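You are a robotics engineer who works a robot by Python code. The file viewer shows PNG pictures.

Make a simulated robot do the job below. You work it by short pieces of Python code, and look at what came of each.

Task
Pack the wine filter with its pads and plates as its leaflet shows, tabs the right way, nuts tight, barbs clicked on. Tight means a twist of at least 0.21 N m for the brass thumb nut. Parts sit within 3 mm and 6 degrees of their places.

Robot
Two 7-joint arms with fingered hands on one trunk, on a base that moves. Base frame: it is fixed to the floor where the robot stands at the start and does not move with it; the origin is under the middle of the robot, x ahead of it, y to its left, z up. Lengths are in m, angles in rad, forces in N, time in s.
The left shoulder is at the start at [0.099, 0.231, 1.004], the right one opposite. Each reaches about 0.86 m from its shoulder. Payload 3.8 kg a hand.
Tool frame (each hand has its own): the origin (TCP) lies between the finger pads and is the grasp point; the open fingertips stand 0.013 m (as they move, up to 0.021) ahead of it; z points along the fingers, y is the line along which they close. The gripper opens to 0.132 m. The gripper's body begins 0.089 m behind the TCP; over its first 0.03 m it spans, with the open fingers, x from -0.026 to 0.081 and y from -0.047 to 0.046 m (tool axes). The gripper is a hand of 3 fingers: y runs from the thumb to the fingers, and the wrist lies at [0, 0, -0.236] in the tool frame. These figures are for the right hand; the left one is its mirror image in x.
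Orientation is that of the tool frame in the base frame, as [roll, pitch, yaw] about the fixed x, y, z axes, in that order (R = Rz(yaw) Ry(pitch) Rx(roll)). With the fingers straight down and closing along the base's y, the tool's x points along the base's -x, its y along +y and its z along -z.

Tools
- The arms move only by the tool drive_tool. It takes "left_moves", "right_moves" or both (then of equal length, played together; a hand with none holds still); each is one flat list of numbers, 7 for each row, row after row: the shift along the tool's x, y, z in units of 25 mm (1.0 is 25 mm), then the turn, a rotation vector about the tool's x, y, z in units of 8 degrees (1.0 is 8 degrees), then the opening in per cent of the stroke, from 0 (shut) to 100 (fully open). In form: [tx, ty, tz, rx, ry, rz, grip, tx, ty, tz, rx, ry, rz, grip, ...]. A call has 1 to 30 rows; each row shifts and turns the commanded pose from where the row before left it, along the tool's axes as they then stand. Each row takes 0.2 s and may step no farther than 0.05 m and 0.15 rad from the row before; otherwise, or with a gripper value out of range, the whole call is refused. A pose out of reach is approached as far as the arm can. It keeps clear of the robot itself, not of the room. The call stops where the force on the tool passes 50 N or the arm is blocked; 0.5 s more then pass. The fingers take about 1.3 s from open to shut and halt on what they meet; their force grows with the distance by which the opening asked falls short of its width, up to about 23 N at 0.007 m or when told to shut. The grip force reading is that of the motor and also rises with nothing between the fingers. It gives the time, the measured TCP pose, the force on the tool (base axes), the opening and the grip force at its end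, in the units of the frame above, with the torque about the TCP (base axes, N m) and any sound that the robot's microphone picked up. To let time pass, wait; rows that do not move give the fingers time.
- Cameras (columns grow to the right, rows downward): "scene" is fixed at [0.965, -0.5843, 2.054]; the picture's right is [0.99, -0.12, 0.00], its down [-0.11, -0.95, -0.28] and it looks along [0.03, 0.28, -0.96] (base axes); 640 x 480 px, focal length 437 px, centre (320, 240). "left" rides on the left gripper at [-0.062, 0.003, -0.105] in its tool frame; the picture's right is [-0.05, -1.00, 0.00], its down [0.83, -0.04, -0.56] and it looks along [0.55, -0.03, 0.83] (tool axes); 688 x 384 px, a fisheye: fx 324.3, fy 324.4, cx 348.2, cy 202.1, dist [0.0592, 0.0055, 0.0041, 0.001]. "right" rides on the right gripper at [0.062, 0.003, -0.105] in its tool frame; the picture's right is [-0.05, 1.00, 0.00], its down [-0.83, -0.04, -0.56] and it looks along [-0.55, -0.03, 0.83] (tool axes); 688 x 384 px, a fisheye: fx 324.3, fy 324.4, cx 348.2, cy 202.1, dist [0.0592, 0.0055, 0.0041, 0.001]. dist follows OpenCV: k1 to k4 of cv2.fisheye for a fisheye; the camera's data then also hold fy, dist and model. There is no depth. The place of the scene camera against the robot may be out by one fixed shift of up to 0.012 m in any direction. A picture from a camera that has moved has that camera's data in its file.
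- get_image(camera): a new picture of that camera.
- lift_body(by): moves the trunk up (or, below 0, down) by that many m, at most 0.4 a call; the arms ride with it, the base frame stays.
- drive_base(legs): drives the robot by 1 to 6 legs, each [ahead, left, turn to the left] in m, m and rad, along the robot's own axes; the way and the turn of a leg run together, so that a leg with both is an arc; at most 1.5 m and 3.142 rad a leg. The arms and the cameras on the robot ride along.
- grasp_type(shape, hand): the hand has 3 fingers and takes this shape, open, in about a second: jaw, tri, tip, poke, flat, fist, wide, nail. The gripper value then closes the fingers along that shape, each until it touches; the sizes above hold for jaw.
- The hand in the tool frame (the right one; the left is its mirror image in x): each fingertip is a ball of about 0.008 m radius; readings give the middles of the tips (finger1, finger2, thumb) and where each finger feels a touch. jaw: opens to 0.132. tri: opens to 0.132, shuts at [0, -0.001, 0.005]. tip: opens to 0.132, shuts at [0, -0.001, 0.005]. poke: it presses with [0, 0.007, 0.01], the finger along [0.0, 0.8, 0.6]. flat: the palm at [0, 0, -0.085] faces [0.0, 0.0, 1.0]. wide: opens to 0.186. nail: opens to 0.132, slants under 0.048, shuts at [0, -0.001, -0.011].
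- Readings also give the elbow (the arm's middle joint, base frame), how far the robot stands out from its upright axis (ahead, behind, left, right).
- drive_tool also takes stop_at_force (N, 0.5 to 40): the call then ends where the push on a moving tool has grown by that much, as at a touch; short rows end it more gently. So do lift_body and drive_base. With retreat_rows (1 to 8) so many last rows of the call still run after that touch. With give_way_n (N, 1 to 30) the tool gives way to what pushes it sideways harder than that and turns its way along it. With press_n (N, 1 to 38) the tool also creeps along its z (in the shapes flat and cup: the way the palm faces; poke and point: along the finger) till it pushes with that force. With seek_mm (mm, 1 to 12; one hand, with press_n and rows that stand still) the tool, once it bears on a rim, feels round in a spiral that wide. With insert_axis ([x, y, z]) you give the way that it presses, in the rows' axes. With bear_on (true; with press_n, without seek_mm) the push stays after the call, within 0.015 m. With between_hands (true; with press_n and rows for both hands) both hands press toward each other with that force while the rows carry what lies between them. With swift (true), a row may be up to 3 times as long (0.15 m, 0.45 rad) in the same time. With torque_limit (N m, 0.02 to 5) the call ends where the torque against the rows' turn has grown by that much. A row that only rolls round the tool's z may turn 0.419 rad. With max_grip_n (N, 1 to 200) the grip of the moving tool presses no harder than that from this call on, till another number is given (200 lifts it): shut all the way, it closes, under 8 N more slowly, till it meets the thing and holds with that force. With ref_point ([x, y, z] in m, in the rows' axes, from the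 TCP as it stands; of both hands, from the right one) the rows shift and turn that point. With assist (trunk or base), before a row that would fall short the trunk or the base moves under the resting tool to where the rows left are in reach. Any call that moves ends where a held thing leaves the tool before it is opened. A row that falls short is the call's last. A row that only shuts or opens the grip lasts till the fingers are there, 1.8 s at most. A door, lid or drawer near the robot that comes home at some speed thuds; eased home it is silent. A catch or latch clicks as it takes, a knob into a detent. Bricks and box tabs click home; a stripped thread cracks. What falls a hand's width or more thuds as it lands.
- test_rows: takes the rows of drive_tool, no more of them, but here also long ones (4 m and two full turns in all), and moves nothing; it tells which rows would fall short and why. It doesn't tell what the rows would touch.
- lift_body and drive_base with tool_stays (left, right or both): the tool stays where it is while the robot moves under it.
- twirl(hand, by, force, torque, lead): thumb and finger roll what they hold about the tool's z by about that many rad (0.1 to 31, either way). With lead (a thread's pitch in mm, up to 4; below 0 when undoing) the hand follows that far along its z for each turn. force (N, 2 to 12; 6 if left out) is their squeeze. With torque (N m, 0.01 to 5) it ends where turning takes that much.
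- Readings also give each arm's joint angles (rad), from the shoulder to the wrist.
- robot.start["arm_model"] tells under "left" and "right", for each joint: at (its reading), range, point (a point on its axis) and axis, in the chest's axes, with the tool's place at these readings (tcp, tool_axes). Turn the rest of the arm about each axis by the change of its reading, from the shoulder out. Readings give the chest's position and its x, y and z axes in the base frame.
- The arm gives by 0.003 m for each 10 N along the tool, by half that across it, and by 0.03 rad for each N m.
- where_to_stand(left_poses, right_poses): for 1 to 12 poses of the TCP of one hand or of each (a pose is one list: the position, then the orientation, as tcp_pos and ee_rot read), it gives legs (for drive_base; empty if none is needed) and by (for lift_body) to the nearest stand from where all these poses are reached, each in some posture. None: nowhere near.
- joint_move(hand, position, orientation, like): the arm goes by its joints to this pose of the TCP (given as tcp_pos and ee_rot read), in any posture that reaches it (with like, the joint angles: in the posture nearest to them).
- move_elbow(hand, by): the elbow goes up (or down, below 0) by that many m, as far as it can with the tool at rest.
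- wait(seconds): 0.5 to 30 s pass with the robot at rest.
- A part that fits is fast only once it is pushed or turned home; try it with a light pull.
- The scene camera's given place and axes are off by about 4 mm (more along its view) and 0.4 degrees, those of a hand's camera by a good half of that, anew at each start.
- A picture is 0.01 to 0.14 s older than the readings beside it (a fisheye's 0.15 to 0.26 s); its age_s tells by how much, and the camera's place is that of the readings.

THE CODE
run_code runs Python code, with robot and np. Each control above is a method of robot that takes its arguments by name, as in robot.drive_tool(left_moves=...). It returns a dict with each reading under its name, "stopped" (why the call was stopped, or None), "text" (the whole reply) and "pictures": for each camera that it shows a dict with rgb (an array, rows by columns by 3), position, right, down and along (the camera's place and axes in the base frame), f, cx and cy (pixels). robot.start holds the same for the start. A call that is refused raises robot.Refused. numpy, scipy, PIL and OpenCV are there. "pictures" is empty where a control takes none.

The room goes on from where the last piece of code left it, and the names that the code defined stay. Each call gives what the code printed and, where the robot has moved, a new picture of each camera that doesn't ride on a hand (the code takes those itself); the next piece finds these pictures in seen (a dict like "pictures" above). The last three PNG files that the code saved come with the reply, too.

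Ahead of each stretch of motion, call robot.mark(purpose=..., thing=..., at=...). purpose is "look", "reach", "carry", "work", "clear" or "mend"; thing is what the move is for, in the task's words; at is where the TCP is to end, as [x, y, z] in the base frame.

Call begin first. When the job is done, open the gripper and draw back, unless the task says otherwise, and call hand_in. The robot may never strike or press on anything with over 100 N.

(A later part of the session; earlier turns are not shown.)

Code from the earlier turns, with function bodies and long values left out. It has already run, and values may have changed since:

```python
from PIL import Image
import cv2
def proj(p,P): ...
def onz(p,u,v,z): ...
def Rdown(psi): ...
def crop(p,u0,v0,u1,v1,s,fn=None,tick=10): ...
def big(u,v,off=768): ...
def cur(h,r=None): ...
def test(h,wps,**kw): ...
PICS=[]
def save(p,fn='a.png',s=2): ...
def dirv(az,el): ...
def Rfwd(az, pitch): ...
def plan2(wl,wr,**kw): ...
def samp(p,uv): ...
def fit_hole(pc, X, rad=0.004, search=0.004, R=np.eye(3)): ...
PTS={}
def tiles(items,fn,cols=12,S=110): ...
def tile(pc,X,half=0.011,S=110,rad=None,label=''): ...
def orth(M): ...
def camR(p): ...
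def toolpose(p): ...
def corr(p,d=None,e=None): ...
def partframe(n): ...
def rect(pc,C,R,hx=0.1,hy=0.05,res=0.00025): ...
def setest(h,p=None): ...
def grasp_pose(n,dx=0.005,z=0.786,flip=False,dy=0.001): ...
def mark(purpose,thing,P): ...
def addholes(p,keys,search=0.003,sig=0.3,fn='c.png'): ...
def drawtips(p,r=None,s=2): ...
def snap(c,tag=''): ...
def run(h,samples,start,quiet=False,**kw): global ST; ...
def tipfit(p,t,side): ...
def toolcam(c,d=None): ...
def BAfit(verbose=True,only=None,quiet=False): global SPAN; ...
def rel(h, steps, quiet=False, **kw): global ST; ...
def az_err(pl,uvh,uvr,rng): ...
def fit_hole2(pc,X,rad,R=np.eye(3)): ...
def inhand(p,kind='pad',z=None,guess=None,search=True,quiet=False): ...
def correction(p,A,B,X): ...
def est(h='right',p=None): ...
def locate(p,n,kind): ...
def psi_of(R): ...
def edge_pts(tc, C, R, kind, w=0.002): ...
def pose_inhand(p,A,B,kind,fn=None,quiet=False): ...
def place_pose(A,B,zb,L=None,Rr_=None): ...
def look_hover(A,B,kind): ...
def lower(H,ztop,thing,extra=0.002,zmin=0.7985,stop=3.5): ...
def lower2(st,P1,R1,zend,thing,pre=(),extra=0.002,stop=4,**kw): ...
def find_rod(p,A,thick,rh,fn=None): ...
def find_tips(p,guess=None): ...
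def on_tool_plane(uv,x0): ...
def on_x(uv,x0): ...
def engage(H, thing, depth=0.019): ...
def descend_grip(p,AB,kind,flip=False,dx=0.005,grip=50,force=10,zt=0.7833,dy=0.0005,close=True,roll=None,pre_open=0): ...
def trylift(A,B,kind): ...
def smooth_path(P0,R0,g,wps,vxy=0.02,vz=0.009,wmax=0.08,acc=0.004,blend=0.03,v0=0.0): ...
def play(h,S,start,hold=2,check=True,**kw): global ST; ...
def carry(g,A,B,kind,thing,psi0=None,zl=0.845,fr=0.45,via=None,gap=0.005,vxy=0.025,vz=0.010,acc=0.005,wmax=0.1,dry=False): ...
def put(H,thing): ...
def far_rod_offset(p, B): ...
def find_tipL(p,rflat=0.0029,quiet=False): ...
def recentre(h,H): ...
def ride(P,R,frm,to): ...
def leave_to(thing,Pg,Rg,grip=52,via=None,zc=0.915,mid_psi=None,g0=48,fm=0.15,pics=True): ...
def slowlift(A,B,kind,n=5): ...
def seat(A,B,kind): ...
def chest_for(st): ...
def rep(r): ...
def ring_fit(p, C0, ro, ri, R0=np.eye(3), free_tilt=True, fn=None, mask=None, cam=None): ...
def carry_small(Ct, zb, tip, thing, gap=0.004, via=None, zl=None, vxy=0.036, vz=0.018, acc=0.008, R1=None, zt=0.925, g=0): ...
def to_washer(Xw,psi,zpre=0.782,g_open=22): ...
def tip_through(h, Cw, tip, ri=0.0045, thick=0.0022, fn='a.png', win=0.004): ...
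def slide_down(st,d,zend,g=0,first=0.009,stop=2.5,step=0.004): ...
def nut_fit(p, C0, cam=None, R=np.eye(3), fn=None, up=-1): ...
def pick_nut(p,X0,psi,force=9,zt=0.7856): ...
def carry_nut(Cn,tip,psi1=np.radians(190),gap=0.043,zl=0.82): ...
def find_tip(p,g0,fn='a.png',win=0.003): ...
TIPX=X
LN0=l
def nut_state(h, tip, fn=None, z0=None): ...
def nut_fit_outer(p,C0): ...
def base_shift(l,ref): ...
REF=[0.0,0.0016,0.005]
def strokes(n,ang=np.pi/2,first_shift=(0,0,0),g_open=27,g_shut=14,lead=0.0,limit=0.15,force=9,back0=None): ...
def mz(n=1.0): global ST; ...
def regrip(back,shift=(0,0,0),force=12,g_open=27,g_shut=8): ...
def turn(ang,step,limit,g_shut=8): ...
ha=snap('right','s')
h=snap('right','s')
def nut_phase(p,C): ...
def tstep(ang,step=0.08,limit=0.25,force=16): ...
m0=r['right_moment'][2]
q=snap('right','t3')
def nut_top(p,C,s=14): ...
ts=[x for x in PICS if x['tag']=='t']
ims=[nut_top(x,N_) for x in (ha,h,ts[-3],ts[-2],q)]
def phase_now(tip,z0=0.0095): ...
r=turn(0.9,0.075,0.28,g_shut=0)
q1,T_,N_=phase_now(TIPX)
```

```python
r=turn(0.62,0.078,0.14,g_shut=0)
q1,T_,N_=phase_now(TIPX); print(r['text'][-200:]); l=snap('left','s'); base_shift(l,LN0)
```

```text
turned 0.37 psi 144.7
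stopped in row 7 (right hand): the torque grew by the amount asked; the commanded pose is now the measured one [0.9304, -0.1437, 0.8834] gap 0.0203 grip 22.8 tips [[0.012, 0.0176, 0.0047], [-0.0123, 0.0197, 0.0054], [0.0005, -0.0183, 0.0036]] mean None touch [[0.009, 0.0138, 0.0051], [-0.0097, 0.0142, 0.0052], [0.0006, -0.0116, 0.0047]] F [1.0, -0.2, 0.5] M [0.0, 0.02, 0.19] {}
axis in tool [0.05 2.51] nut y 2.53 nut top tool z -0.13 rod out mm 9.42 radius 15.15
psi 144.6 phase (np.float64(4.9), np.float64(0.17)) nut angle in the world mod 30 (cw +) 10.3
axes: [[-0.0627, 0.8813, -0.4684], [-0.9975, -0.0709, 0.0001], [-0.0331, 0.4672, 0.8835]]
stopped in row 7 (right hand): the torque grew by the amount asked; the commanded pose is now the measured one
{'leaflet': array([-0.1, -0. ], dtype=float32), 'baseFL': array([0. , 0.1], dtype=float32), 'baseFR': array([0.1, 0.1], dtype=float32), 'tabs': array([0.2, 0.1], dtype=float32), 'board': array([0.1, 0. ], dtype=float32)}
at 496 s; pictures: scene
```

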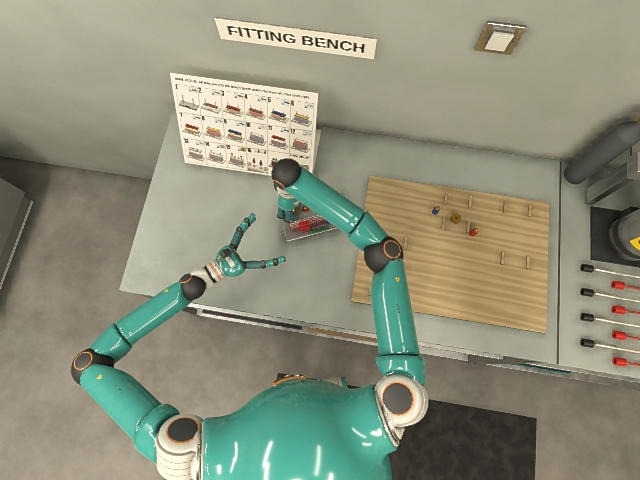

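```python
r=rel('right',[(0,0,0,0,0,0.04,0)]*3,ref_point=REF,torque_limit=0.35,quiet=True); rep(r)
q1,T_,N_=phase_now(TIPX)
```

```text
None [0.9306, -0.1437, 0.8834] gap 0.0203 grip 23.2 tips [[0.012, 0.0176, 0.0047], [-0.0123, 0.0197, 0.0054], [0.0005, -0.0183, 0.0036]] mean None touch [[0.0079, 0.0152, 0.0048], [-0.0082, 0.0148, 0.0041], [0.0015, -0.0118, 0.0037]] F [1.7, -0.5, 0.5] M [-0.02, -0.02, 0.33] {}
axis in tool [-0.11  2.63] nut y 2.65 nut top tool z 0.12 rod out mm 9.49 radius 15.19
psi 138.1 phase (np.float64(1.6), np.float64(0.16)) nut angle in the world mod 30 (cw +) 13.5
at 497 s; pictures: scene
```

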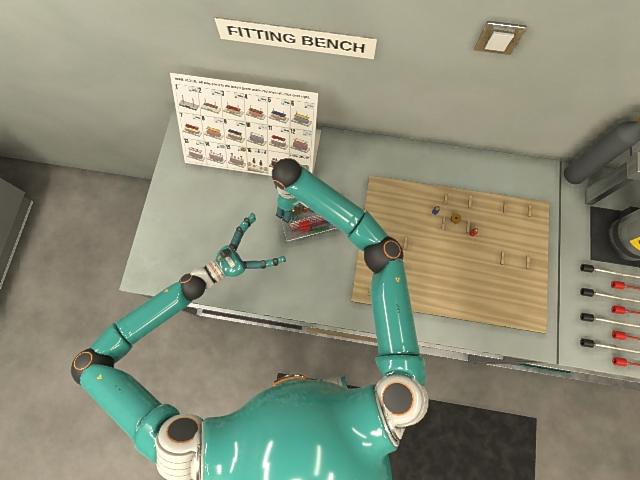

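```python
P0,R0=est(p=q1)
mark('clear','thumb nut',[P0[0],P0[1],0.92])
r=rel('right',[(0,0,0,28)],quiet=True,max_grip_n=9)
Pn=np.r_[PTS['nut1'][:2],0.822]; Rn=Rdown(np.radians(-12)); ps0=psi_of(R0); ps1=np.radians(-12)
wps=[(np.r_[P0[:2],0.935],R0,28)]
for f,z in ((0.33,0.925),(0.88,0.858)):
    Q=P0+(Pn-P0)*f; Q[2]=z; wps.append((Q,Rdown(ps0+(ps1-ps0)*f/0.93),34))
wps.append((Pn,Rn,34))
S=smooth_path(P0,R0,28,wps,vxy=0.042,vz=0.03,wmax=0.145,acc=0.012,blend=0.018)
mark('reach','thumb nut',np.r_[Pn[:2],0.786])
r=play('right',S,(P0,R0)); rep(r)
p=snap('right','n1pre'); save(p,'a.png'); l=snap('left','L'); crop(l,240,30,420,190,6,'c.png',tick=0)
```

```text
26 rows None [1.4188, -0.2013, 0.823] 0.0432 0.1 [0.12, 0.25, -0.11] [1.471, 1.55, -1.056, 1.115, 1.693, -1.484, 0.232]
None [1.4188, -0.2013, 0.823] gap 0.0432 grip 0.1 tips [[0.0118, 0.0297, 0.0058], [-0.0118, 0.0303, 0.0059], [0.0004, -0.0316, 0.0037]] mean [0.12, 0.25, -0.11] touch None F [0.7, 0.0, -0.1] M [-0.03, -0.03, 0.01] {}
at 504 s; pictures: scene, a.png, c.png
```

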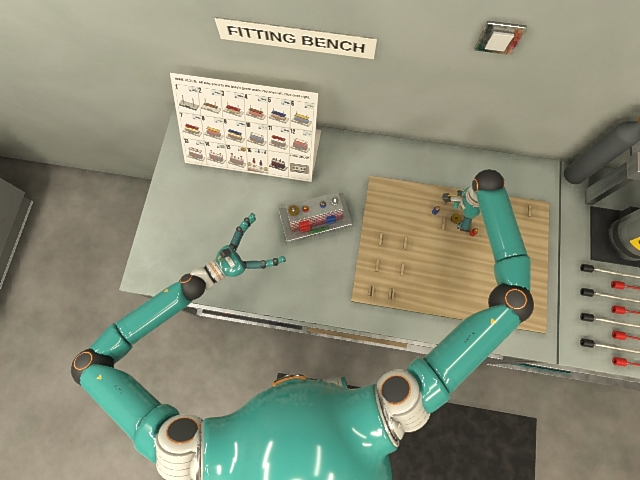

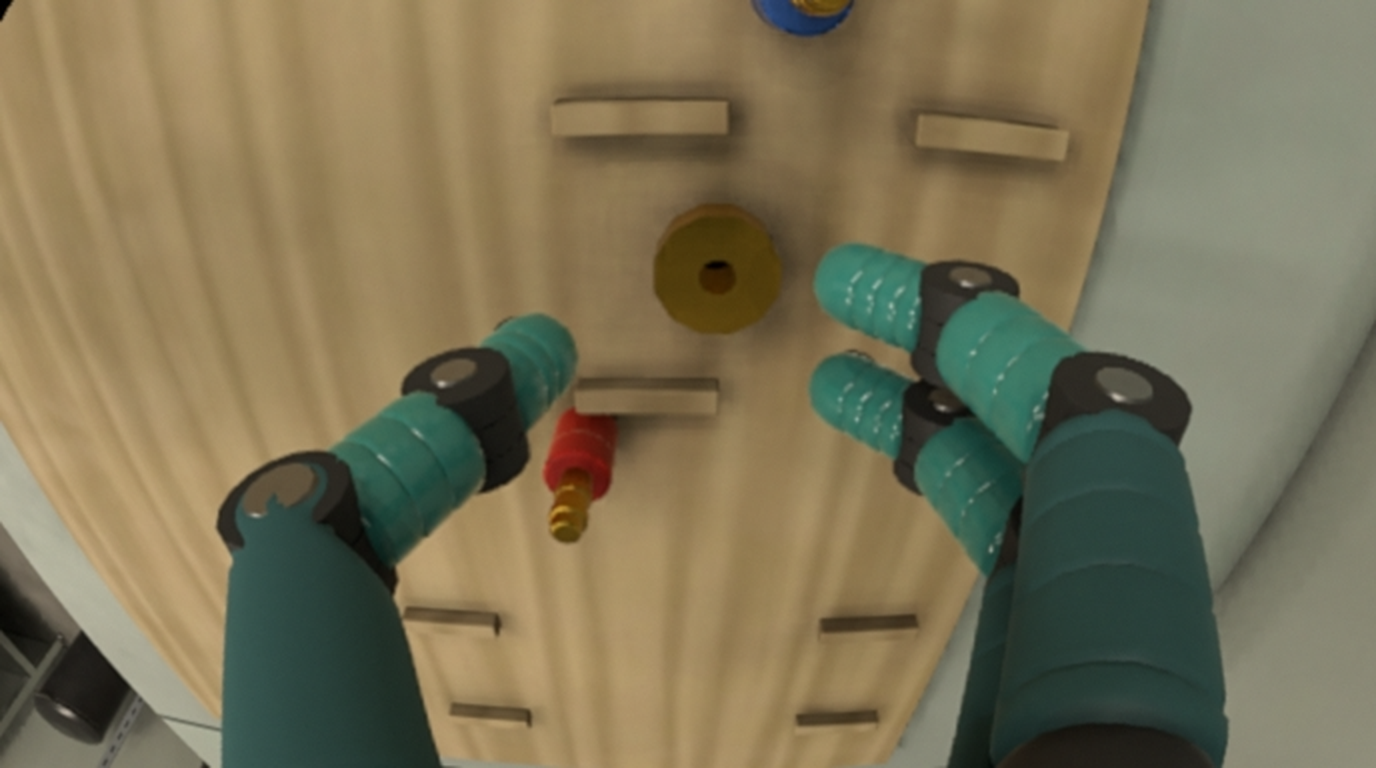

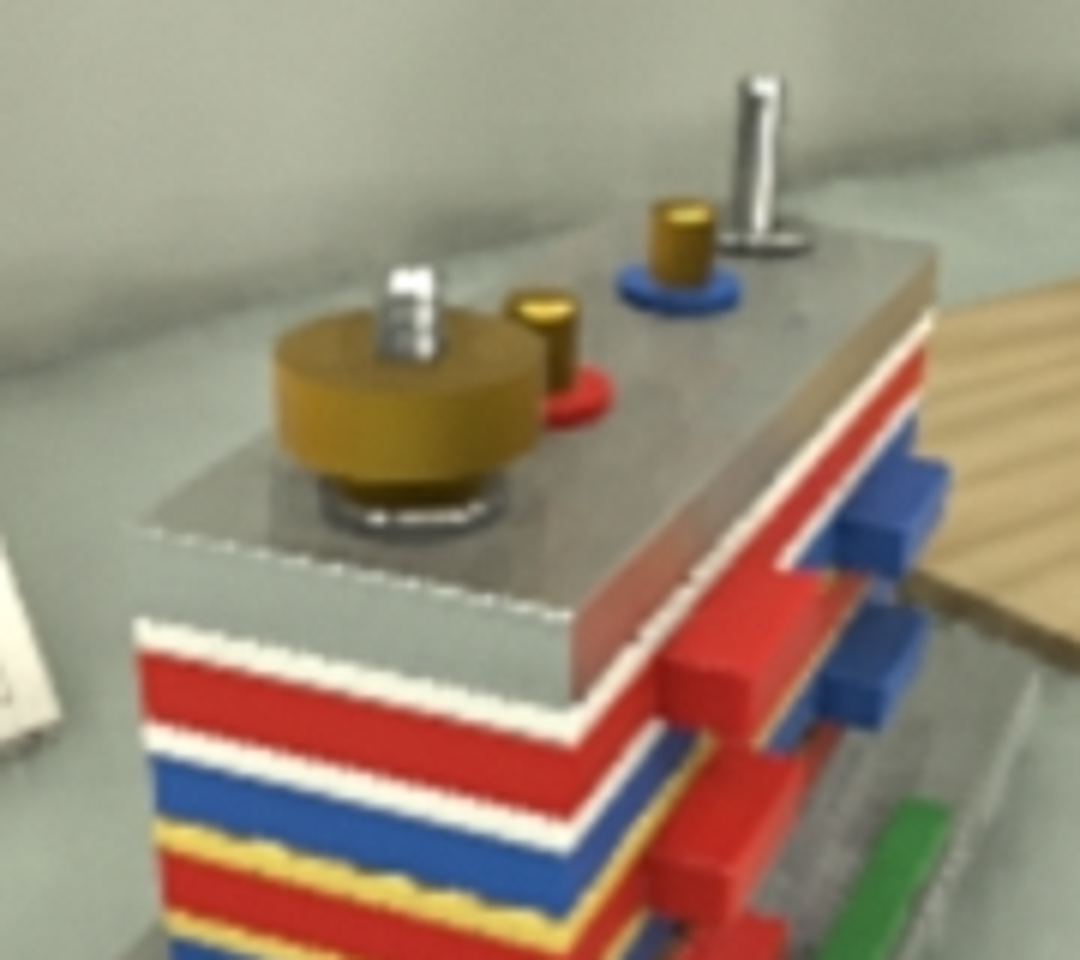

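```python
N1PRE=p
X0=onz(corr(p),*big(717,277,0),0.7845)
r,q,C=pick_nut(p,X0,np.radians(-12),zt=0.7852)
if not r['stopped'] and np.hypot(C[0]-0.0008,C[1]-0.0012)<0.003:
    r=rel('right',[(0,0,0,10)],max_grip_n=9,quiet=True)
    for k in range(3):
        if r['right_grasp_force']<7: r=rel('right',[(0,0,0,0)]*2,quiet=True)
    rep(r); g=snap('right','ngrip'); Cn,sc=nut_fit(g,[0,0.0018,0.001],fn='a.png')
```

```text
nut [1421.35 -197.41  784.5 ] scale 0.9905 n 144 res 1.32
None [1.4203, -0.1968, 0.7846] gap 0.0432 grip 0.0 tips [[0.0118, 0.0297, 0.0058], [-0.0118, 0.0303, 0.0059], [0.0004, -0.0316, 0.0037]] mean [-0.09, 0.21, -0.14] touch None F [0.7, 0.2, -0.1] M [0.0, -0.05, -0.03] {}
nut [-0.55  0.63 -0.4 ] scale 0.9908 n 144 res 1.29
None [1.4205, -0.1968, 0.7845] gap 0.0242 grip 9.6 tips [[0.0121, 0.0193, 0.005], [-0.0117, 0.0198, 0.0053], [0.0001, -0.0196, 0.0034]] mean [0.15, 0.19, 0.12] touch [[0.0087, 0.0132, 0.005], [-0.008, 0.014, 0.0052], [-0.0014, -0.0128, 0.0034]] F [-0.4, -0.6, 0.2] M [-0.01, -0.04, -0.01] {}
nut [-0.93  1.83  1.  ] scale 1.0044 n 114 res 1.21
at 507 s; pictures: scene, b.png, a.png
```

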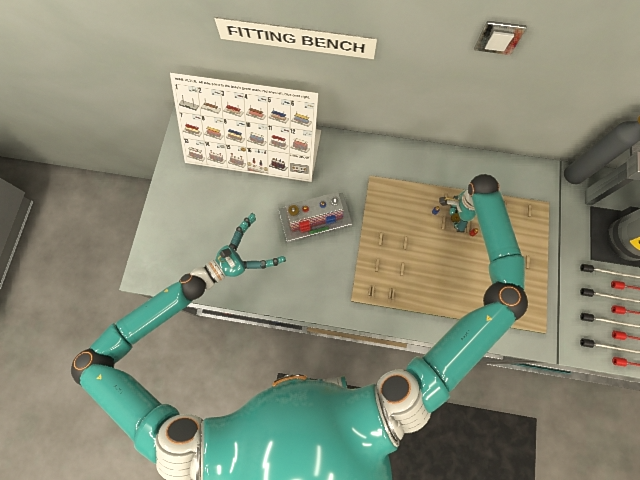

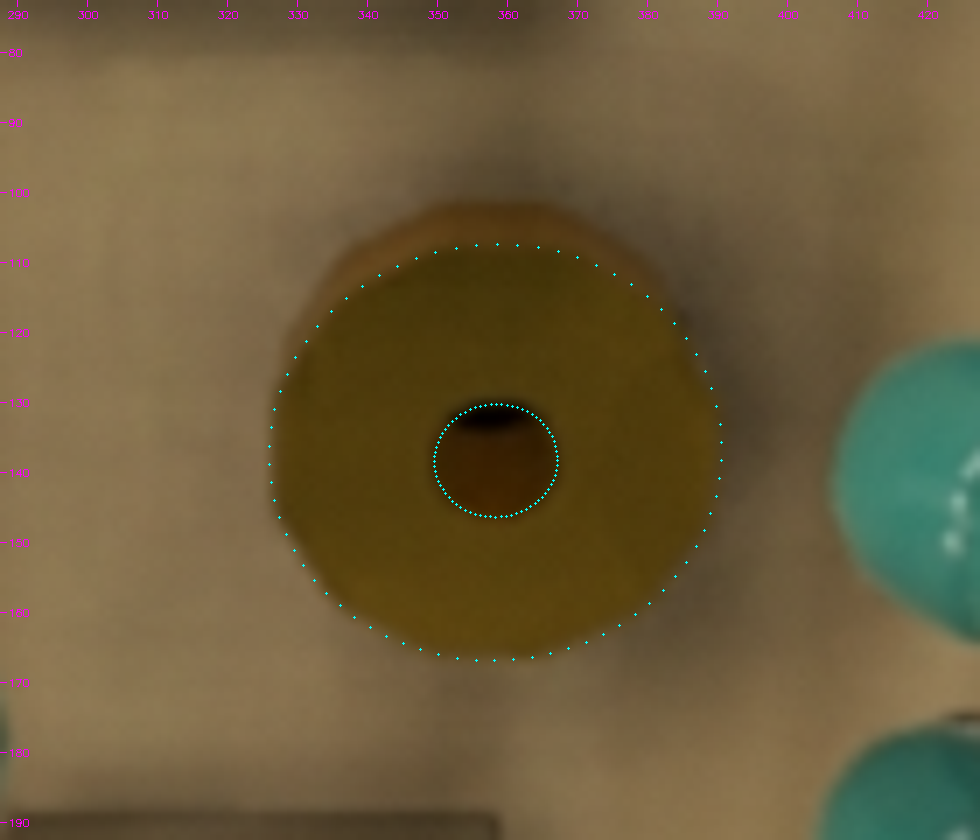

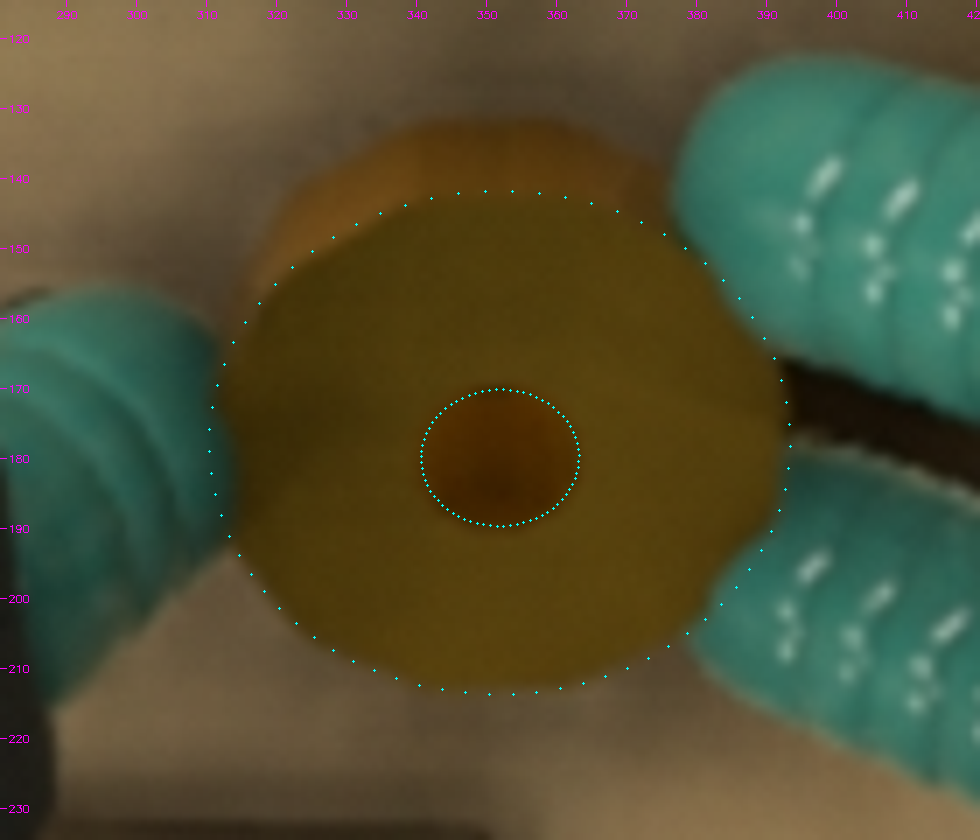

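```python
Cn=np.array([-0.0008,0.00185,0.0008]); NUTH=0.0148
r=carry_nut(Cn,PTS['tipR']+[0.0003,0.0005,0],psi1=np.radians(38),zl=0.848,gap=0.042); rep(r)
h=snap('right','nhover'); l=snap('left','nhover')
C2,sc=nut_fit(h,Cn); X,st=find_tip(h,PTS['tipR'])
print('tip - nut axis (tool)',np.round((st[1].T@(X-st[0])-C2)*1000,2))
```

```text
19
21 rows None [1.0534, -0.1274, 0.9508] 0.0244 8.4 [0.11, -0.13, -0.67] [2.021, 0.923, -1.08, 1.096, 1.559, -1.84, 0.049]
None [1.0534, -0.1274, 0.9508] gap 0.0244 grip 8.4 tips [[0.0121, 0.0193, 0.005], [-0.0117, 0.0198, 0.0053], [0.0001, -0.0196, 0.0034]] mean [0.11, -0.13, -0.67] touch [[0.0091, 0.0129, 0.0049], [-0.008, 0.014, 0.0056], [-0.001, -0.0124, 0.004]] F [-0.6, 0.1, -1.0] M [-0.01, 0.03, 0.02] {}
nut [-0.86  1.71  0.8 ] scale 0.9972 n 111 res 1.36
tip minus expected [ 0.5 -0.3  0. ] 2.9
tip - nut axis (tool) [ 2.03 -0.46 56.23]
at 511 s; pictures: scene, a.png
```

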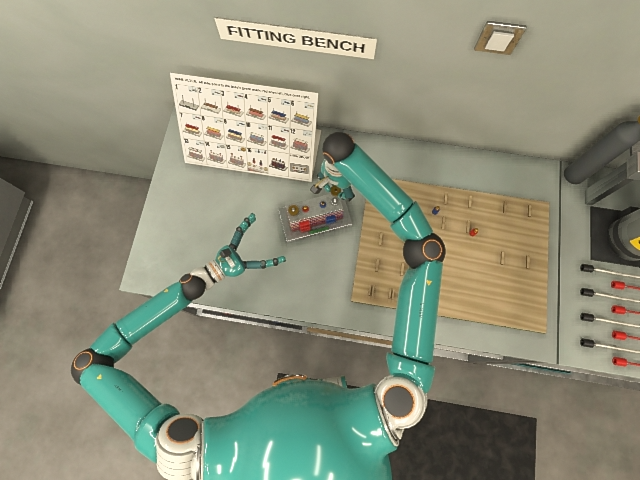

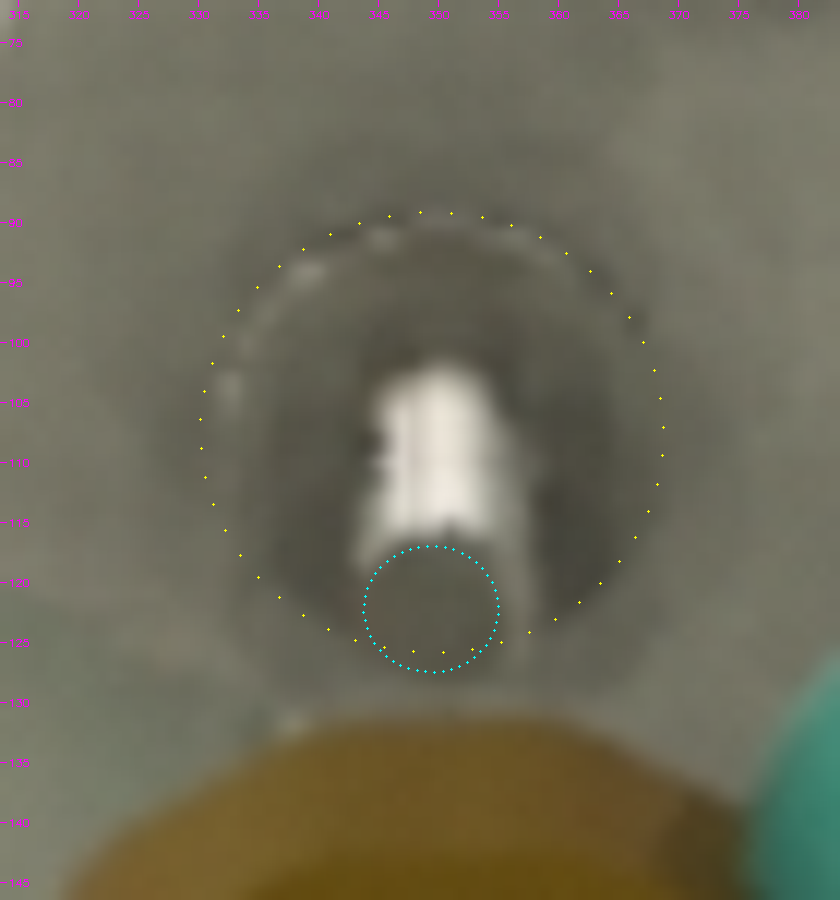

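```python
Cn=C2.copy(); X=X+st[1]@np.array([0,0.0003,0]); TIPR=X.copy()
R1=Rdown(psi_of(st[1])); P1=X-R1@(Cn+[0,0,NUTH])+[0,0,0.003]
S=[]
for f in (0.1,0.3,0.55,0.8,0.95,1,1,1):
    Q=st[0]+(P1-st[0])*min(f*1.8,1); Q[2]=st[0][2]+(P1[2]-st[0][2])*f; S.append((Q,R1,0))
r=run('right',S,st,quiet=True); rep(r)
h=snap('right','nlow'); l=snap('left','nlow'); pc=corr(h)
Nw=pc['TP']+pc['TR']@(Cn+[0,0,NUTH]); print('nut bottom - tip',np.round((Nw-X)*1000,2),'axis',pc['TR'][:,2])
crop(l,330,5,400,85,12,'a.png'); crop(h,290,90,420,220,7,'b.png')
```

```text
None [1.0506, -0.1297, 0.913] gap 0.0244 grip 8.8 tips [[0.0121, 0.0193, 0.005], [-0.0117, 0.0198, 0.0053], [0.0001, -0.0196, 0.0034]] mean [0.11, -0.21, -0.68] touch [[0.0094, 0.0131, 0.0049], [-0.0081, 0.0138, 0.0053], [-0.0007, -0.0135, 0.0036]] F [-0.4, 0.5, -1.2] M [0.01, 0.01, 0.02] {}
nut bottom - tip [-1.04  0.43  3.89] axis [-0.0022 -0.0001 -1.    ]
at 513 s; pictures: scene, a.png, b.png
```

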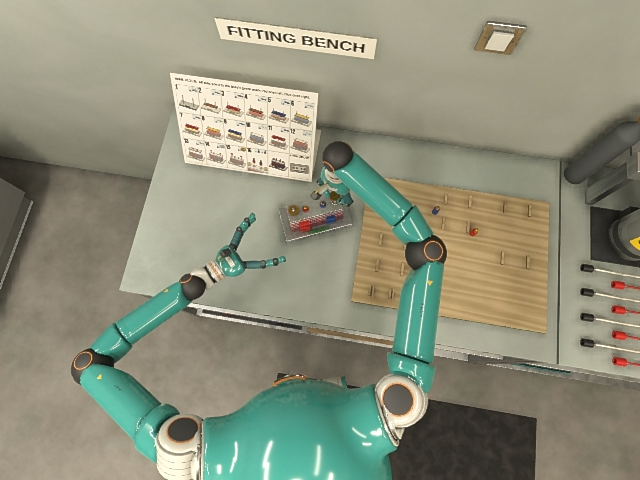

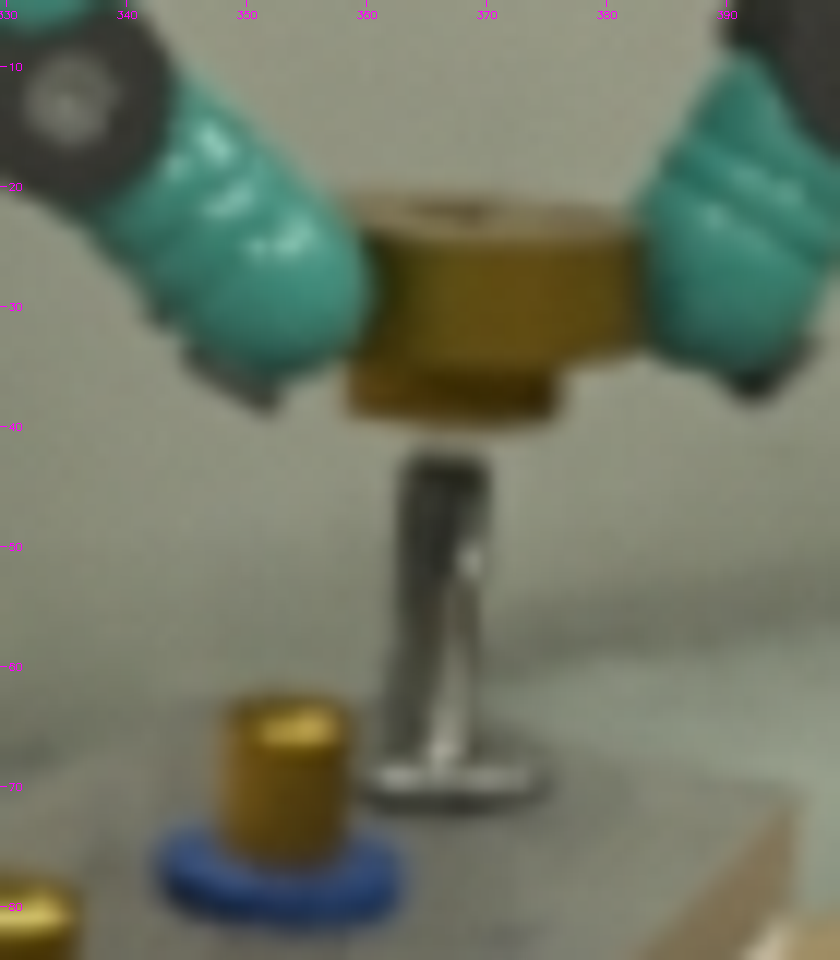

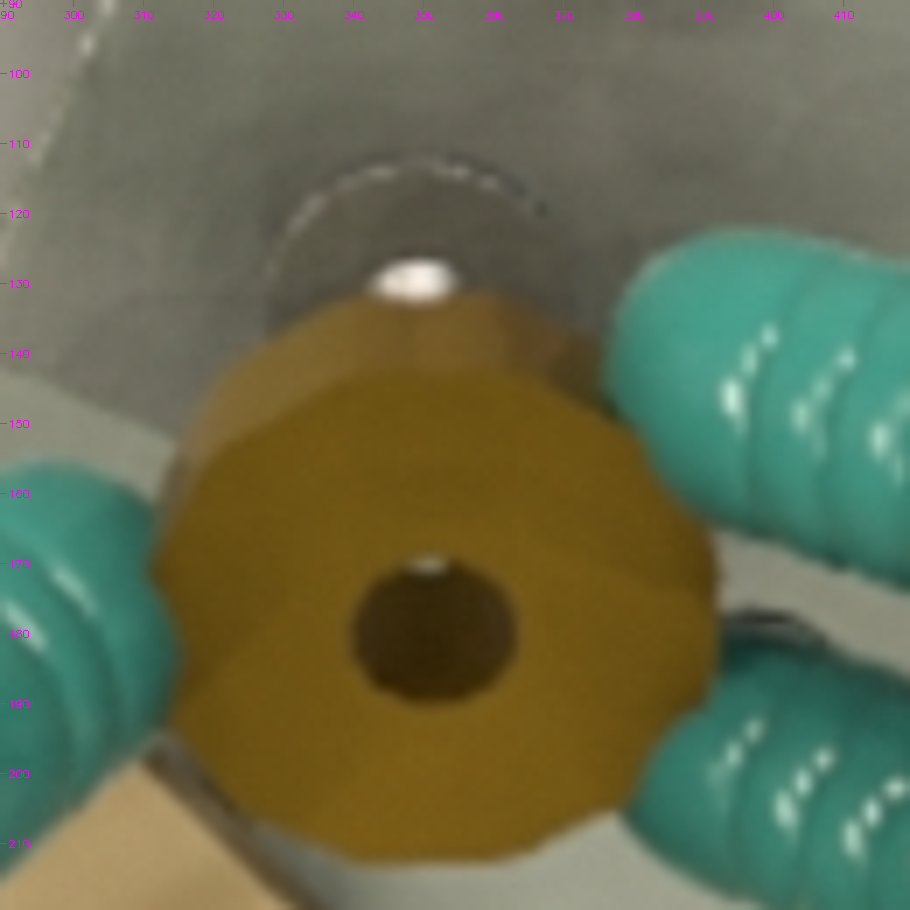

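```python
st=(pc['TP'],pc['TR']); P1=st[0]+[0.0005,0.0001,0]
ds=[0.001,0.0025,0.004,0.0055,0.007,0.010,0.013,0.016,0.0185,0.020,0.0215,0.023,0.0245,0.026]
r=run('right',[(P1-[0,0,d],R1,0) for d in ds],st,stop_at_force=3,quiet=True); rep(r)
h=snap('right','non'); l=snap('left','non'); pc=corr(h)
Nw=pc['TP']+pc['TR']@(Cn+[0,0,NUTH]); print('nut bottom - tip',np.round((Nw-X)*1000,2),'psi',np.degrees(psi_of(pc['TR'])))
crop(l,330,15,400,95,12,'b.png'); T,N2=nut_state(h,TIPR,'a.png')
```

```text
stopped in row 14 (right hand): the force on the tool changed by as much as was asked; the commanded pose now lies on the row's line, as far along as the tool got [1.0517, -0.1289, 0.8904] gap 0.0241 grip 9.5 tips [[0.0122, 0.0174, 0.0051], [-0.0121, 0.0183, 0.0038], [-0.0008, -0.0197, 0.0037]] mean None touch [[0.0089, 0.0128, 0.0049], [-0.0083, 0.0134, 0.0043], [-0.0009, -0.013, 0.0036]] F [-0.5, 3.1, -1.1] M [-0.03, -0.03, 0.02] {}
nut bottom - tip [ -0.19   1.16 -19.58] psi 37.651798418341194
axis in tool [-0.42  1.37] nut y 1.35 nut top tool z 0.06 rod out mm 4.05 radius 15.11
at 516 s; pictures: scene, b.png, a.png
```

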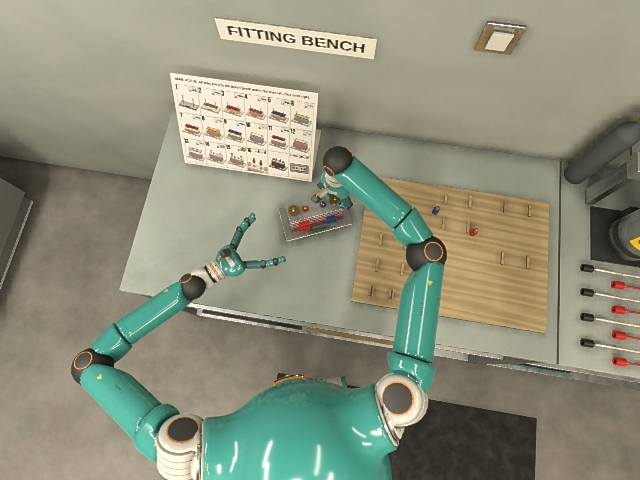

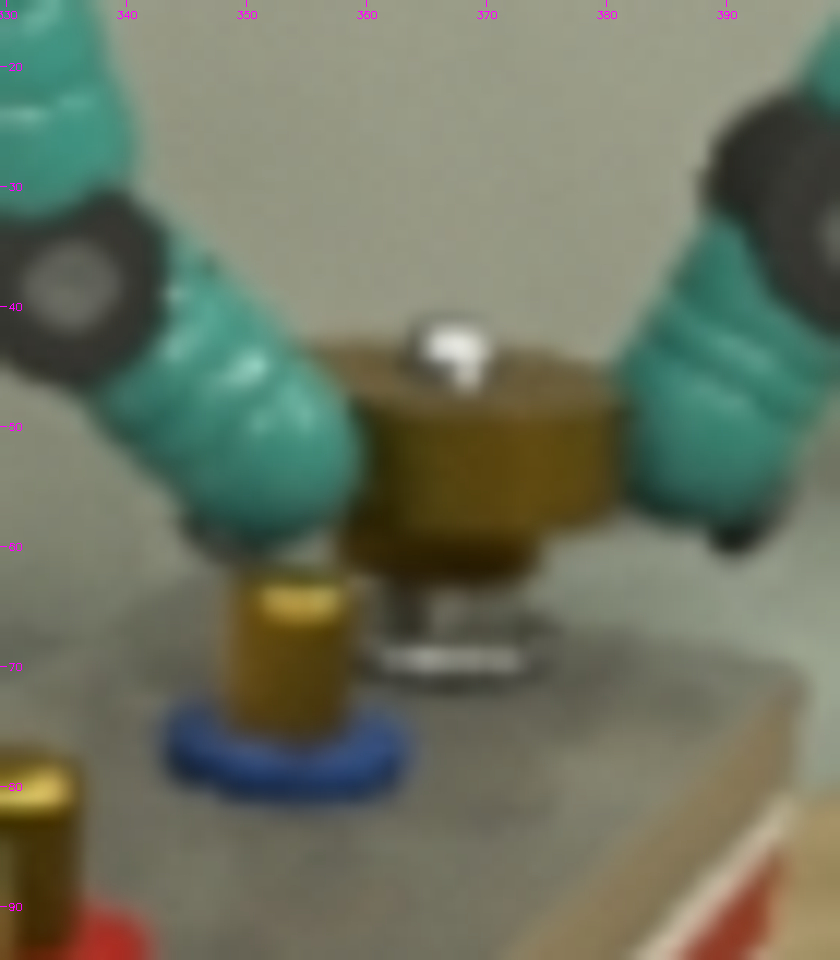

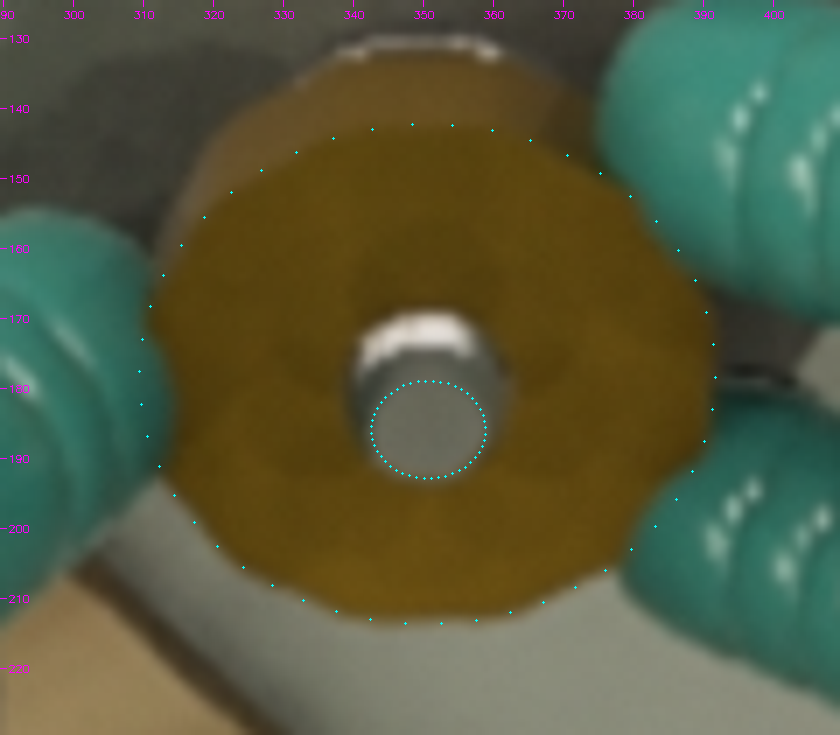

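```python
mark('work','thumb nut',[pc['TP'][0],pc['TP'][1],0.884])
LN1=l; REF=[0.0,0.0017,0.005]; ANG=np.radians(93)
d=pc['TR'].T@np.array([0,0.0005,0])
r=rel('right',[(d[0],d[1],0,0,0,0.10,0),(0,0,0,0,0,0.14,0),(0,0,0,0,0,0.14,0)]+[(0,0,0,0,0,(ANG-0.38)/4,0)]*4,press_n=3,ref_point=REF,quiet=True); rep(r); print(np.degrees(psi_of(cur('right')[1])))
h=snap('right','s'); T,N2=nut_state(h,TIPR,'a.png',z0=0.0045)
r=strokes(3,ang=ANG,lead=0.0011,force=9,first_shift=(T[0],T[1]-0.0017,0))
h=snap('right','s'); T,N2=nut_state(h,TIPR,'b.png',z0=0.0055); l=snap('left','s'); base_shift(l,LN1)
```

```text
None [1.0495, -0.129, 0.8887] gap 0.0244 grip 9.3 tips [[0.0113, 0.0191, 0.005], [-0.012, 0.0186, 0.0045], [-0.0003, -0.019, 0.0025]] mean None touch [[0.0096, 0.0141, 0.0048], [-0.0084, 0.014, 0.0038], [0.0001, -0.0126, 0.0034]] F [0.6, 2.5, 2.1] M [0.02, -0.03, 0.02] {}
-55.6108626770983
axis in tool [-0.47  1.46] nut y 1.64 nut top tool z -0.34 rod out mm 4.13 radius 15.28
time 11.3 psi 304.9 j7 1.705
None [1.0494, -0.1291, 0.8855] gap 0.0233 grip 9.0 tips [[0.0113, 0.0191, 0.005], [-0.0118, 0.0199, 0.0051], [0.0, -0.0197, 0.0032]] mean None touch [[0.0085, 0.0138, 0.0051], [-0.0086, 0.0147, 0.0049], [0.0002, -0.0125, 0.0047]] F [-0.4, 3.6, 0.5] M [0.02, -0.02, 0.03] {}
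axis in tool [-0.28  2.48] nut y 2.63 nut top tool z -3.46 rod out mm 4.86 radius 15.13
{'leaflet': array([0. , 0.1], dtype=float32), 'baseFL': array([0.3, 0.2], dtype=float32), 'baseFR': array([-0.2, -0.1], dtype=float32), 'tabs': array([-0.1, -0. ], dtype=float32), 'board': array([-0.1,  0.1], dtype=float32)}
at 529 s; pictures: scene, a.png, b.png
```

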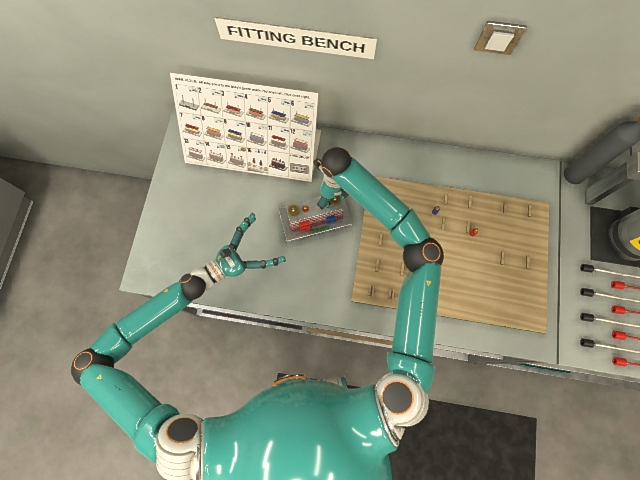

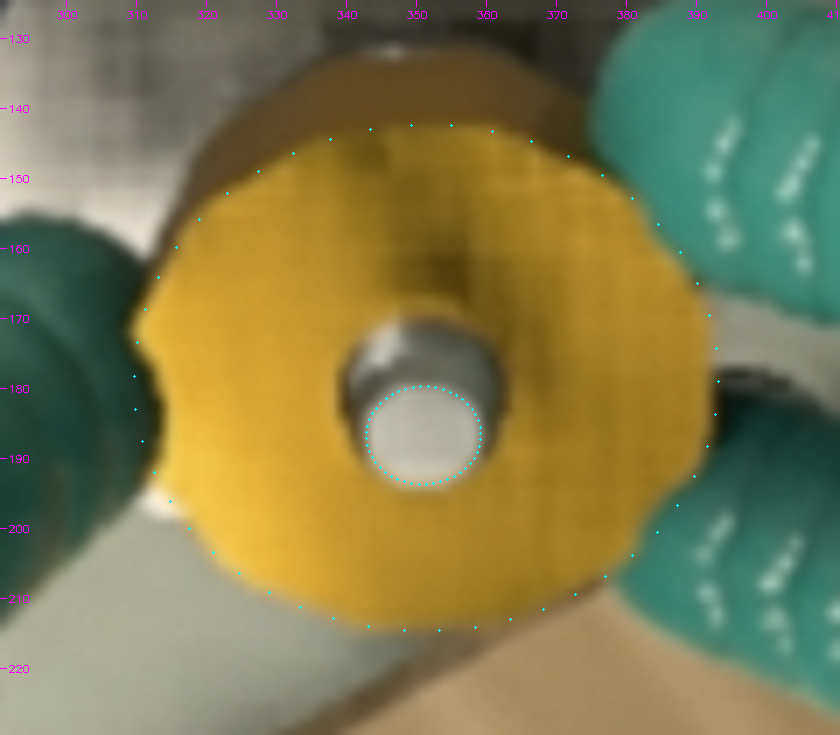

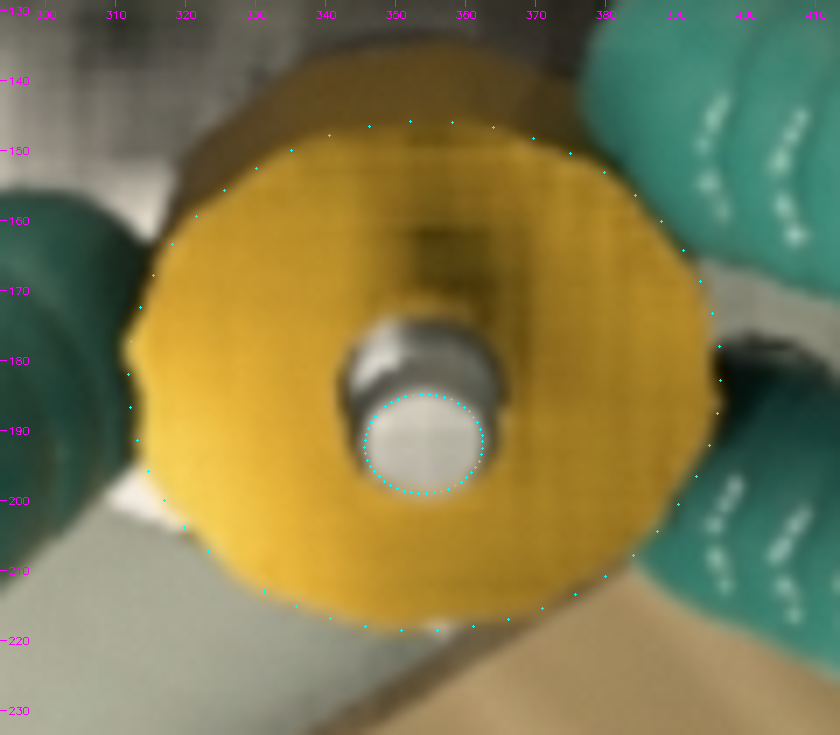

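```python
def next_shift(r,T,N2):
    F=cur('right')[1].T@np.array(r['right_contact_force'])
    return (float(np.clip(T[0]*0.7+F[0]*0.0001,-0.001,0.001)),float(np.clip((T[1]-0.0017)*0.7+F[1]*0.0001,-0.001,0.001)),float(np.clip(N2[2]+0.0008,-0.0016,0.0016)))
out=4.86
for k in range(3):
    sh=next_shift(r,T,N2); print('shift',np.round(np.array(sh)*1000,1))
    r=strokes(3,ang=ANG,lead=0.0007,force=9,first_shift=sh,limit=0.14)
    out+=1.0
    h=snap('right','s'); T,N2=nut_state(h,TIPR,'b.png',z0=out/1000); out=(N2[2]-T[2])*1000
    if r['stopped'] or out>8.2: break
l=snap('left','s'); base_shift(l,LN1); crop(l,330,15,400,95,12,'a.png')
```

```text
shift [ 0.1  0.7 -1.6]
time 11.9 psi 304.7 j7 1.705
None [1.0497, -0.1274, 0.886] gap 0.0221 grip 8.9 tips [[0.0113, 0.0191, 0.005], [-0.0113, 0.0187, 0.0057], [0.0, -0.0197, 0.0032]] mean None touch [[0.0093, 0.0127, 0.0054], [-0.0084, 0.0139, 0.005], [-0.0002, -0.0122, 0.004]] F [1.0, 2.3, -0.3] M [0.04, -0.07, -0.03] {}
axis in tool [-0.05  1.57] nut y 1.48 nut top tool z -1.04 rod out mm 6.17 radius 15.08
shift [ 0.1  0.1 -0.2]
time 11.7 psi 304.8 j7 1.702
None [1.0493, -0.1279, 0.8864] gap 0.0217 grip 8.9 tips [[0.0113, 0.0191, 0.005], [-0.0113, 0.0187, 0.0057], [0.0, -0.0197, 0.0032]] mean None touch [[0.0094, 0.0141, 0.0046], [-0.0082, 0.0142, 0.0043], [0.0002, -0.0118, 0.0042]] F [-1.3, 1.7, 0.8] M [-0.03, 0.03, 0.03] {}
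axis in tool [0.25 2.42] nut y 2.2 nut top tool z 0.21 rod out mm 6.93 radius 15.07
shift [0.4 0.5 1. ]
time 12.2 psi 305.0 j7 1.702
None [1.0489, -0.1282, 0.8855] gap 0.0242 grip 9.2 tips [[0.0113, 0.0191, 0.005], [-0.0113, 0.0187, 0.0049], [0.0005, -0.02, 0.0043]] mean None touch [[0.0083, 0.0146, 0.004], [-0.0074, 0.0127, 0.0054], [0.0002, -0.0131, 0.004]] F [0.1, 0.2, 0.0] M [0.01, -0.03, 0.03] {}
axis in tool [0.66 1.52] nut y 1.25 nut top tool z -0.04 rod out mm 7.79 radius 15.07
{'leaflet': array([0.1, 0.3], dtype=float32), 'baseFL': array([-0.1,  0.2], dtype=float32), 'baseFR': array([-0.4,  0.2], dtype=float32), 'tabs': array([-0.2,  0.2], dtype=float32), 'board': array([-0.1,  0.2], dtype=float32)}
at 565 s; pictures: scene, b.png, a.png
```

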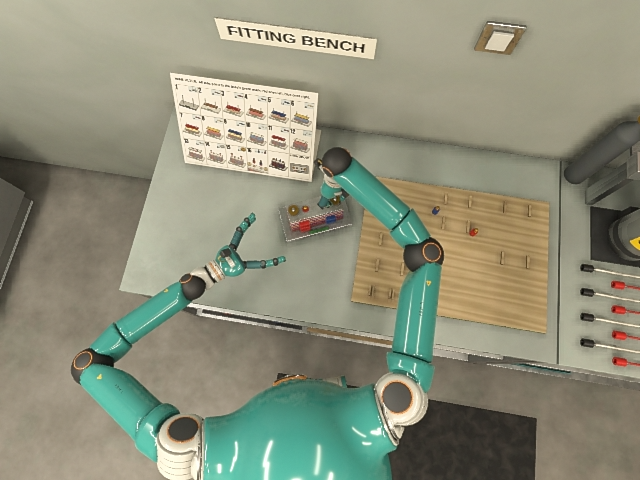

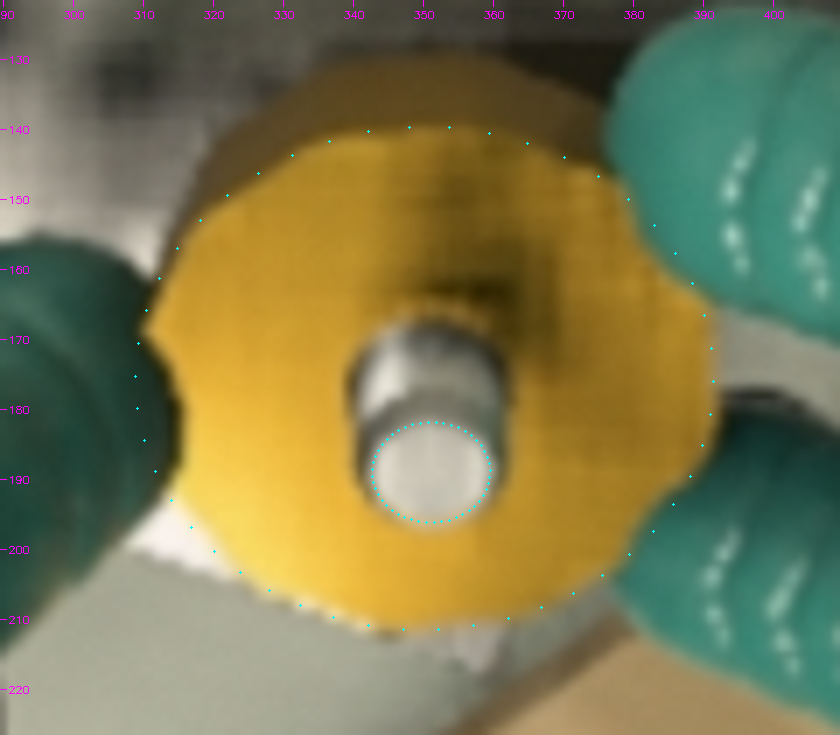

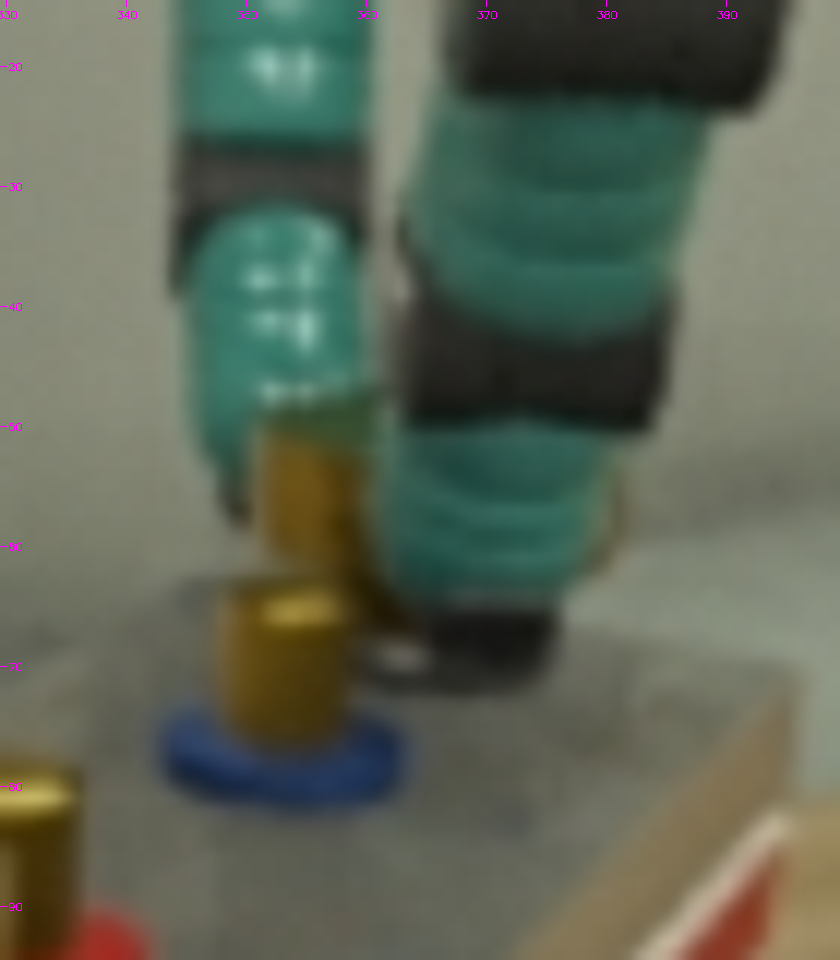

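```python
sh=next_shift(r,T,N2)
r=strokes(3,ang=ANG,lead=0.0008,force=9,first_shift=sh,limit=0.14)
h=snap('right','s'); T,N2=nut_state(h,TIPR,'b.png',z0=0.0088)
ps=psi_of(cur('right')[1]); back=np.radians(37.5)-ps
if not r['stopped']:
    r=regrip(back,shift=next_shift(r,T,N2),force=200,g_shut=0); rep(r)
    q0,T,N2=phase_now(TIPR,0.0089)
    r=turn(ANG,0.125,0.30,g_shut=0)
    q1,T,N2=phase_now(TIPR,0.0092)
```

```text
time 11.9 psi 304.8 j7 1.691
None [1.0489, -0.1278, 0.8851] gap 0.0242 grip 9.2 tips [[0.0113, 0.0191, 0.005], [-0.0126, 0.0179, 0.0043], [-0.0003, -0.0201, 0.0028]] mean None touch [[0.0076, 0.0127, 0.005], [-0.008, 0.0133, 0.0037], [0.0, -0.0123, 0.003]] F [0.4, -3.3, -0.1] M [0.0, -0.05, 0.01] {}
axis in tool [0.6  1.42] nut y 1.29 nut top tool z 0.33 rod out mm 9.03 radius 14.98
None [1.052, -0.1279, 0.8847] gap 0.0238 grip 23.4 tips [[0.0122, 0.0185, 0.0045], [-0.0126, 0.0179, 0.0043], [-0.0005, -0.0188, 0.0034]] mean [0.57, -1.08, -0.22] touch [[0.0088, 0.0129, 0.0043], [-0.0088, 0.0128, 0.0043], [-0.0003, -0.0128, 0.0023]] F [0.9, -4.1, 0.5] M [0.0, -0.01, -0.01] {}
axis in tool [0.13 1.57] nut y 1.61 nut top tool z -0.73 rod out mm 8.84 radius 14.95
psi 37.4 phase (np.float64(13.8), np.float64(0.19)) nut angle in the world mod 30 (cw +) 6.4
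turned 1.62 psi 304.6
None [1.0493, -0.1282, 0.8851] gap 0.0239 grip 22.8 tips [[0.013, 0.0177, 0.0036], [-0.0126, 0.0179, 0.0043], [-0.0005, -0.0188, 0.0034]] mean None touch [[0.0088, 0.013, 0.0041], [-0.0096, 0.0147, 0.004], [0.0004, -0.0124, 0.0034]] F [-0.2, -0.7, -0.4] M [-0.01, -0.04, 0.19] {}
axis in tool [-0.73  1.75] nut y 1.62 nut top tool z 0.52 rod out mm 9.2 radius 15.16
psi 304.6 phase (np.float64(9.0), np.float64(0.2)) nut angle in the world mod 30 (cw +) 4.4
at 584 s; pictures: scene, b.png
```

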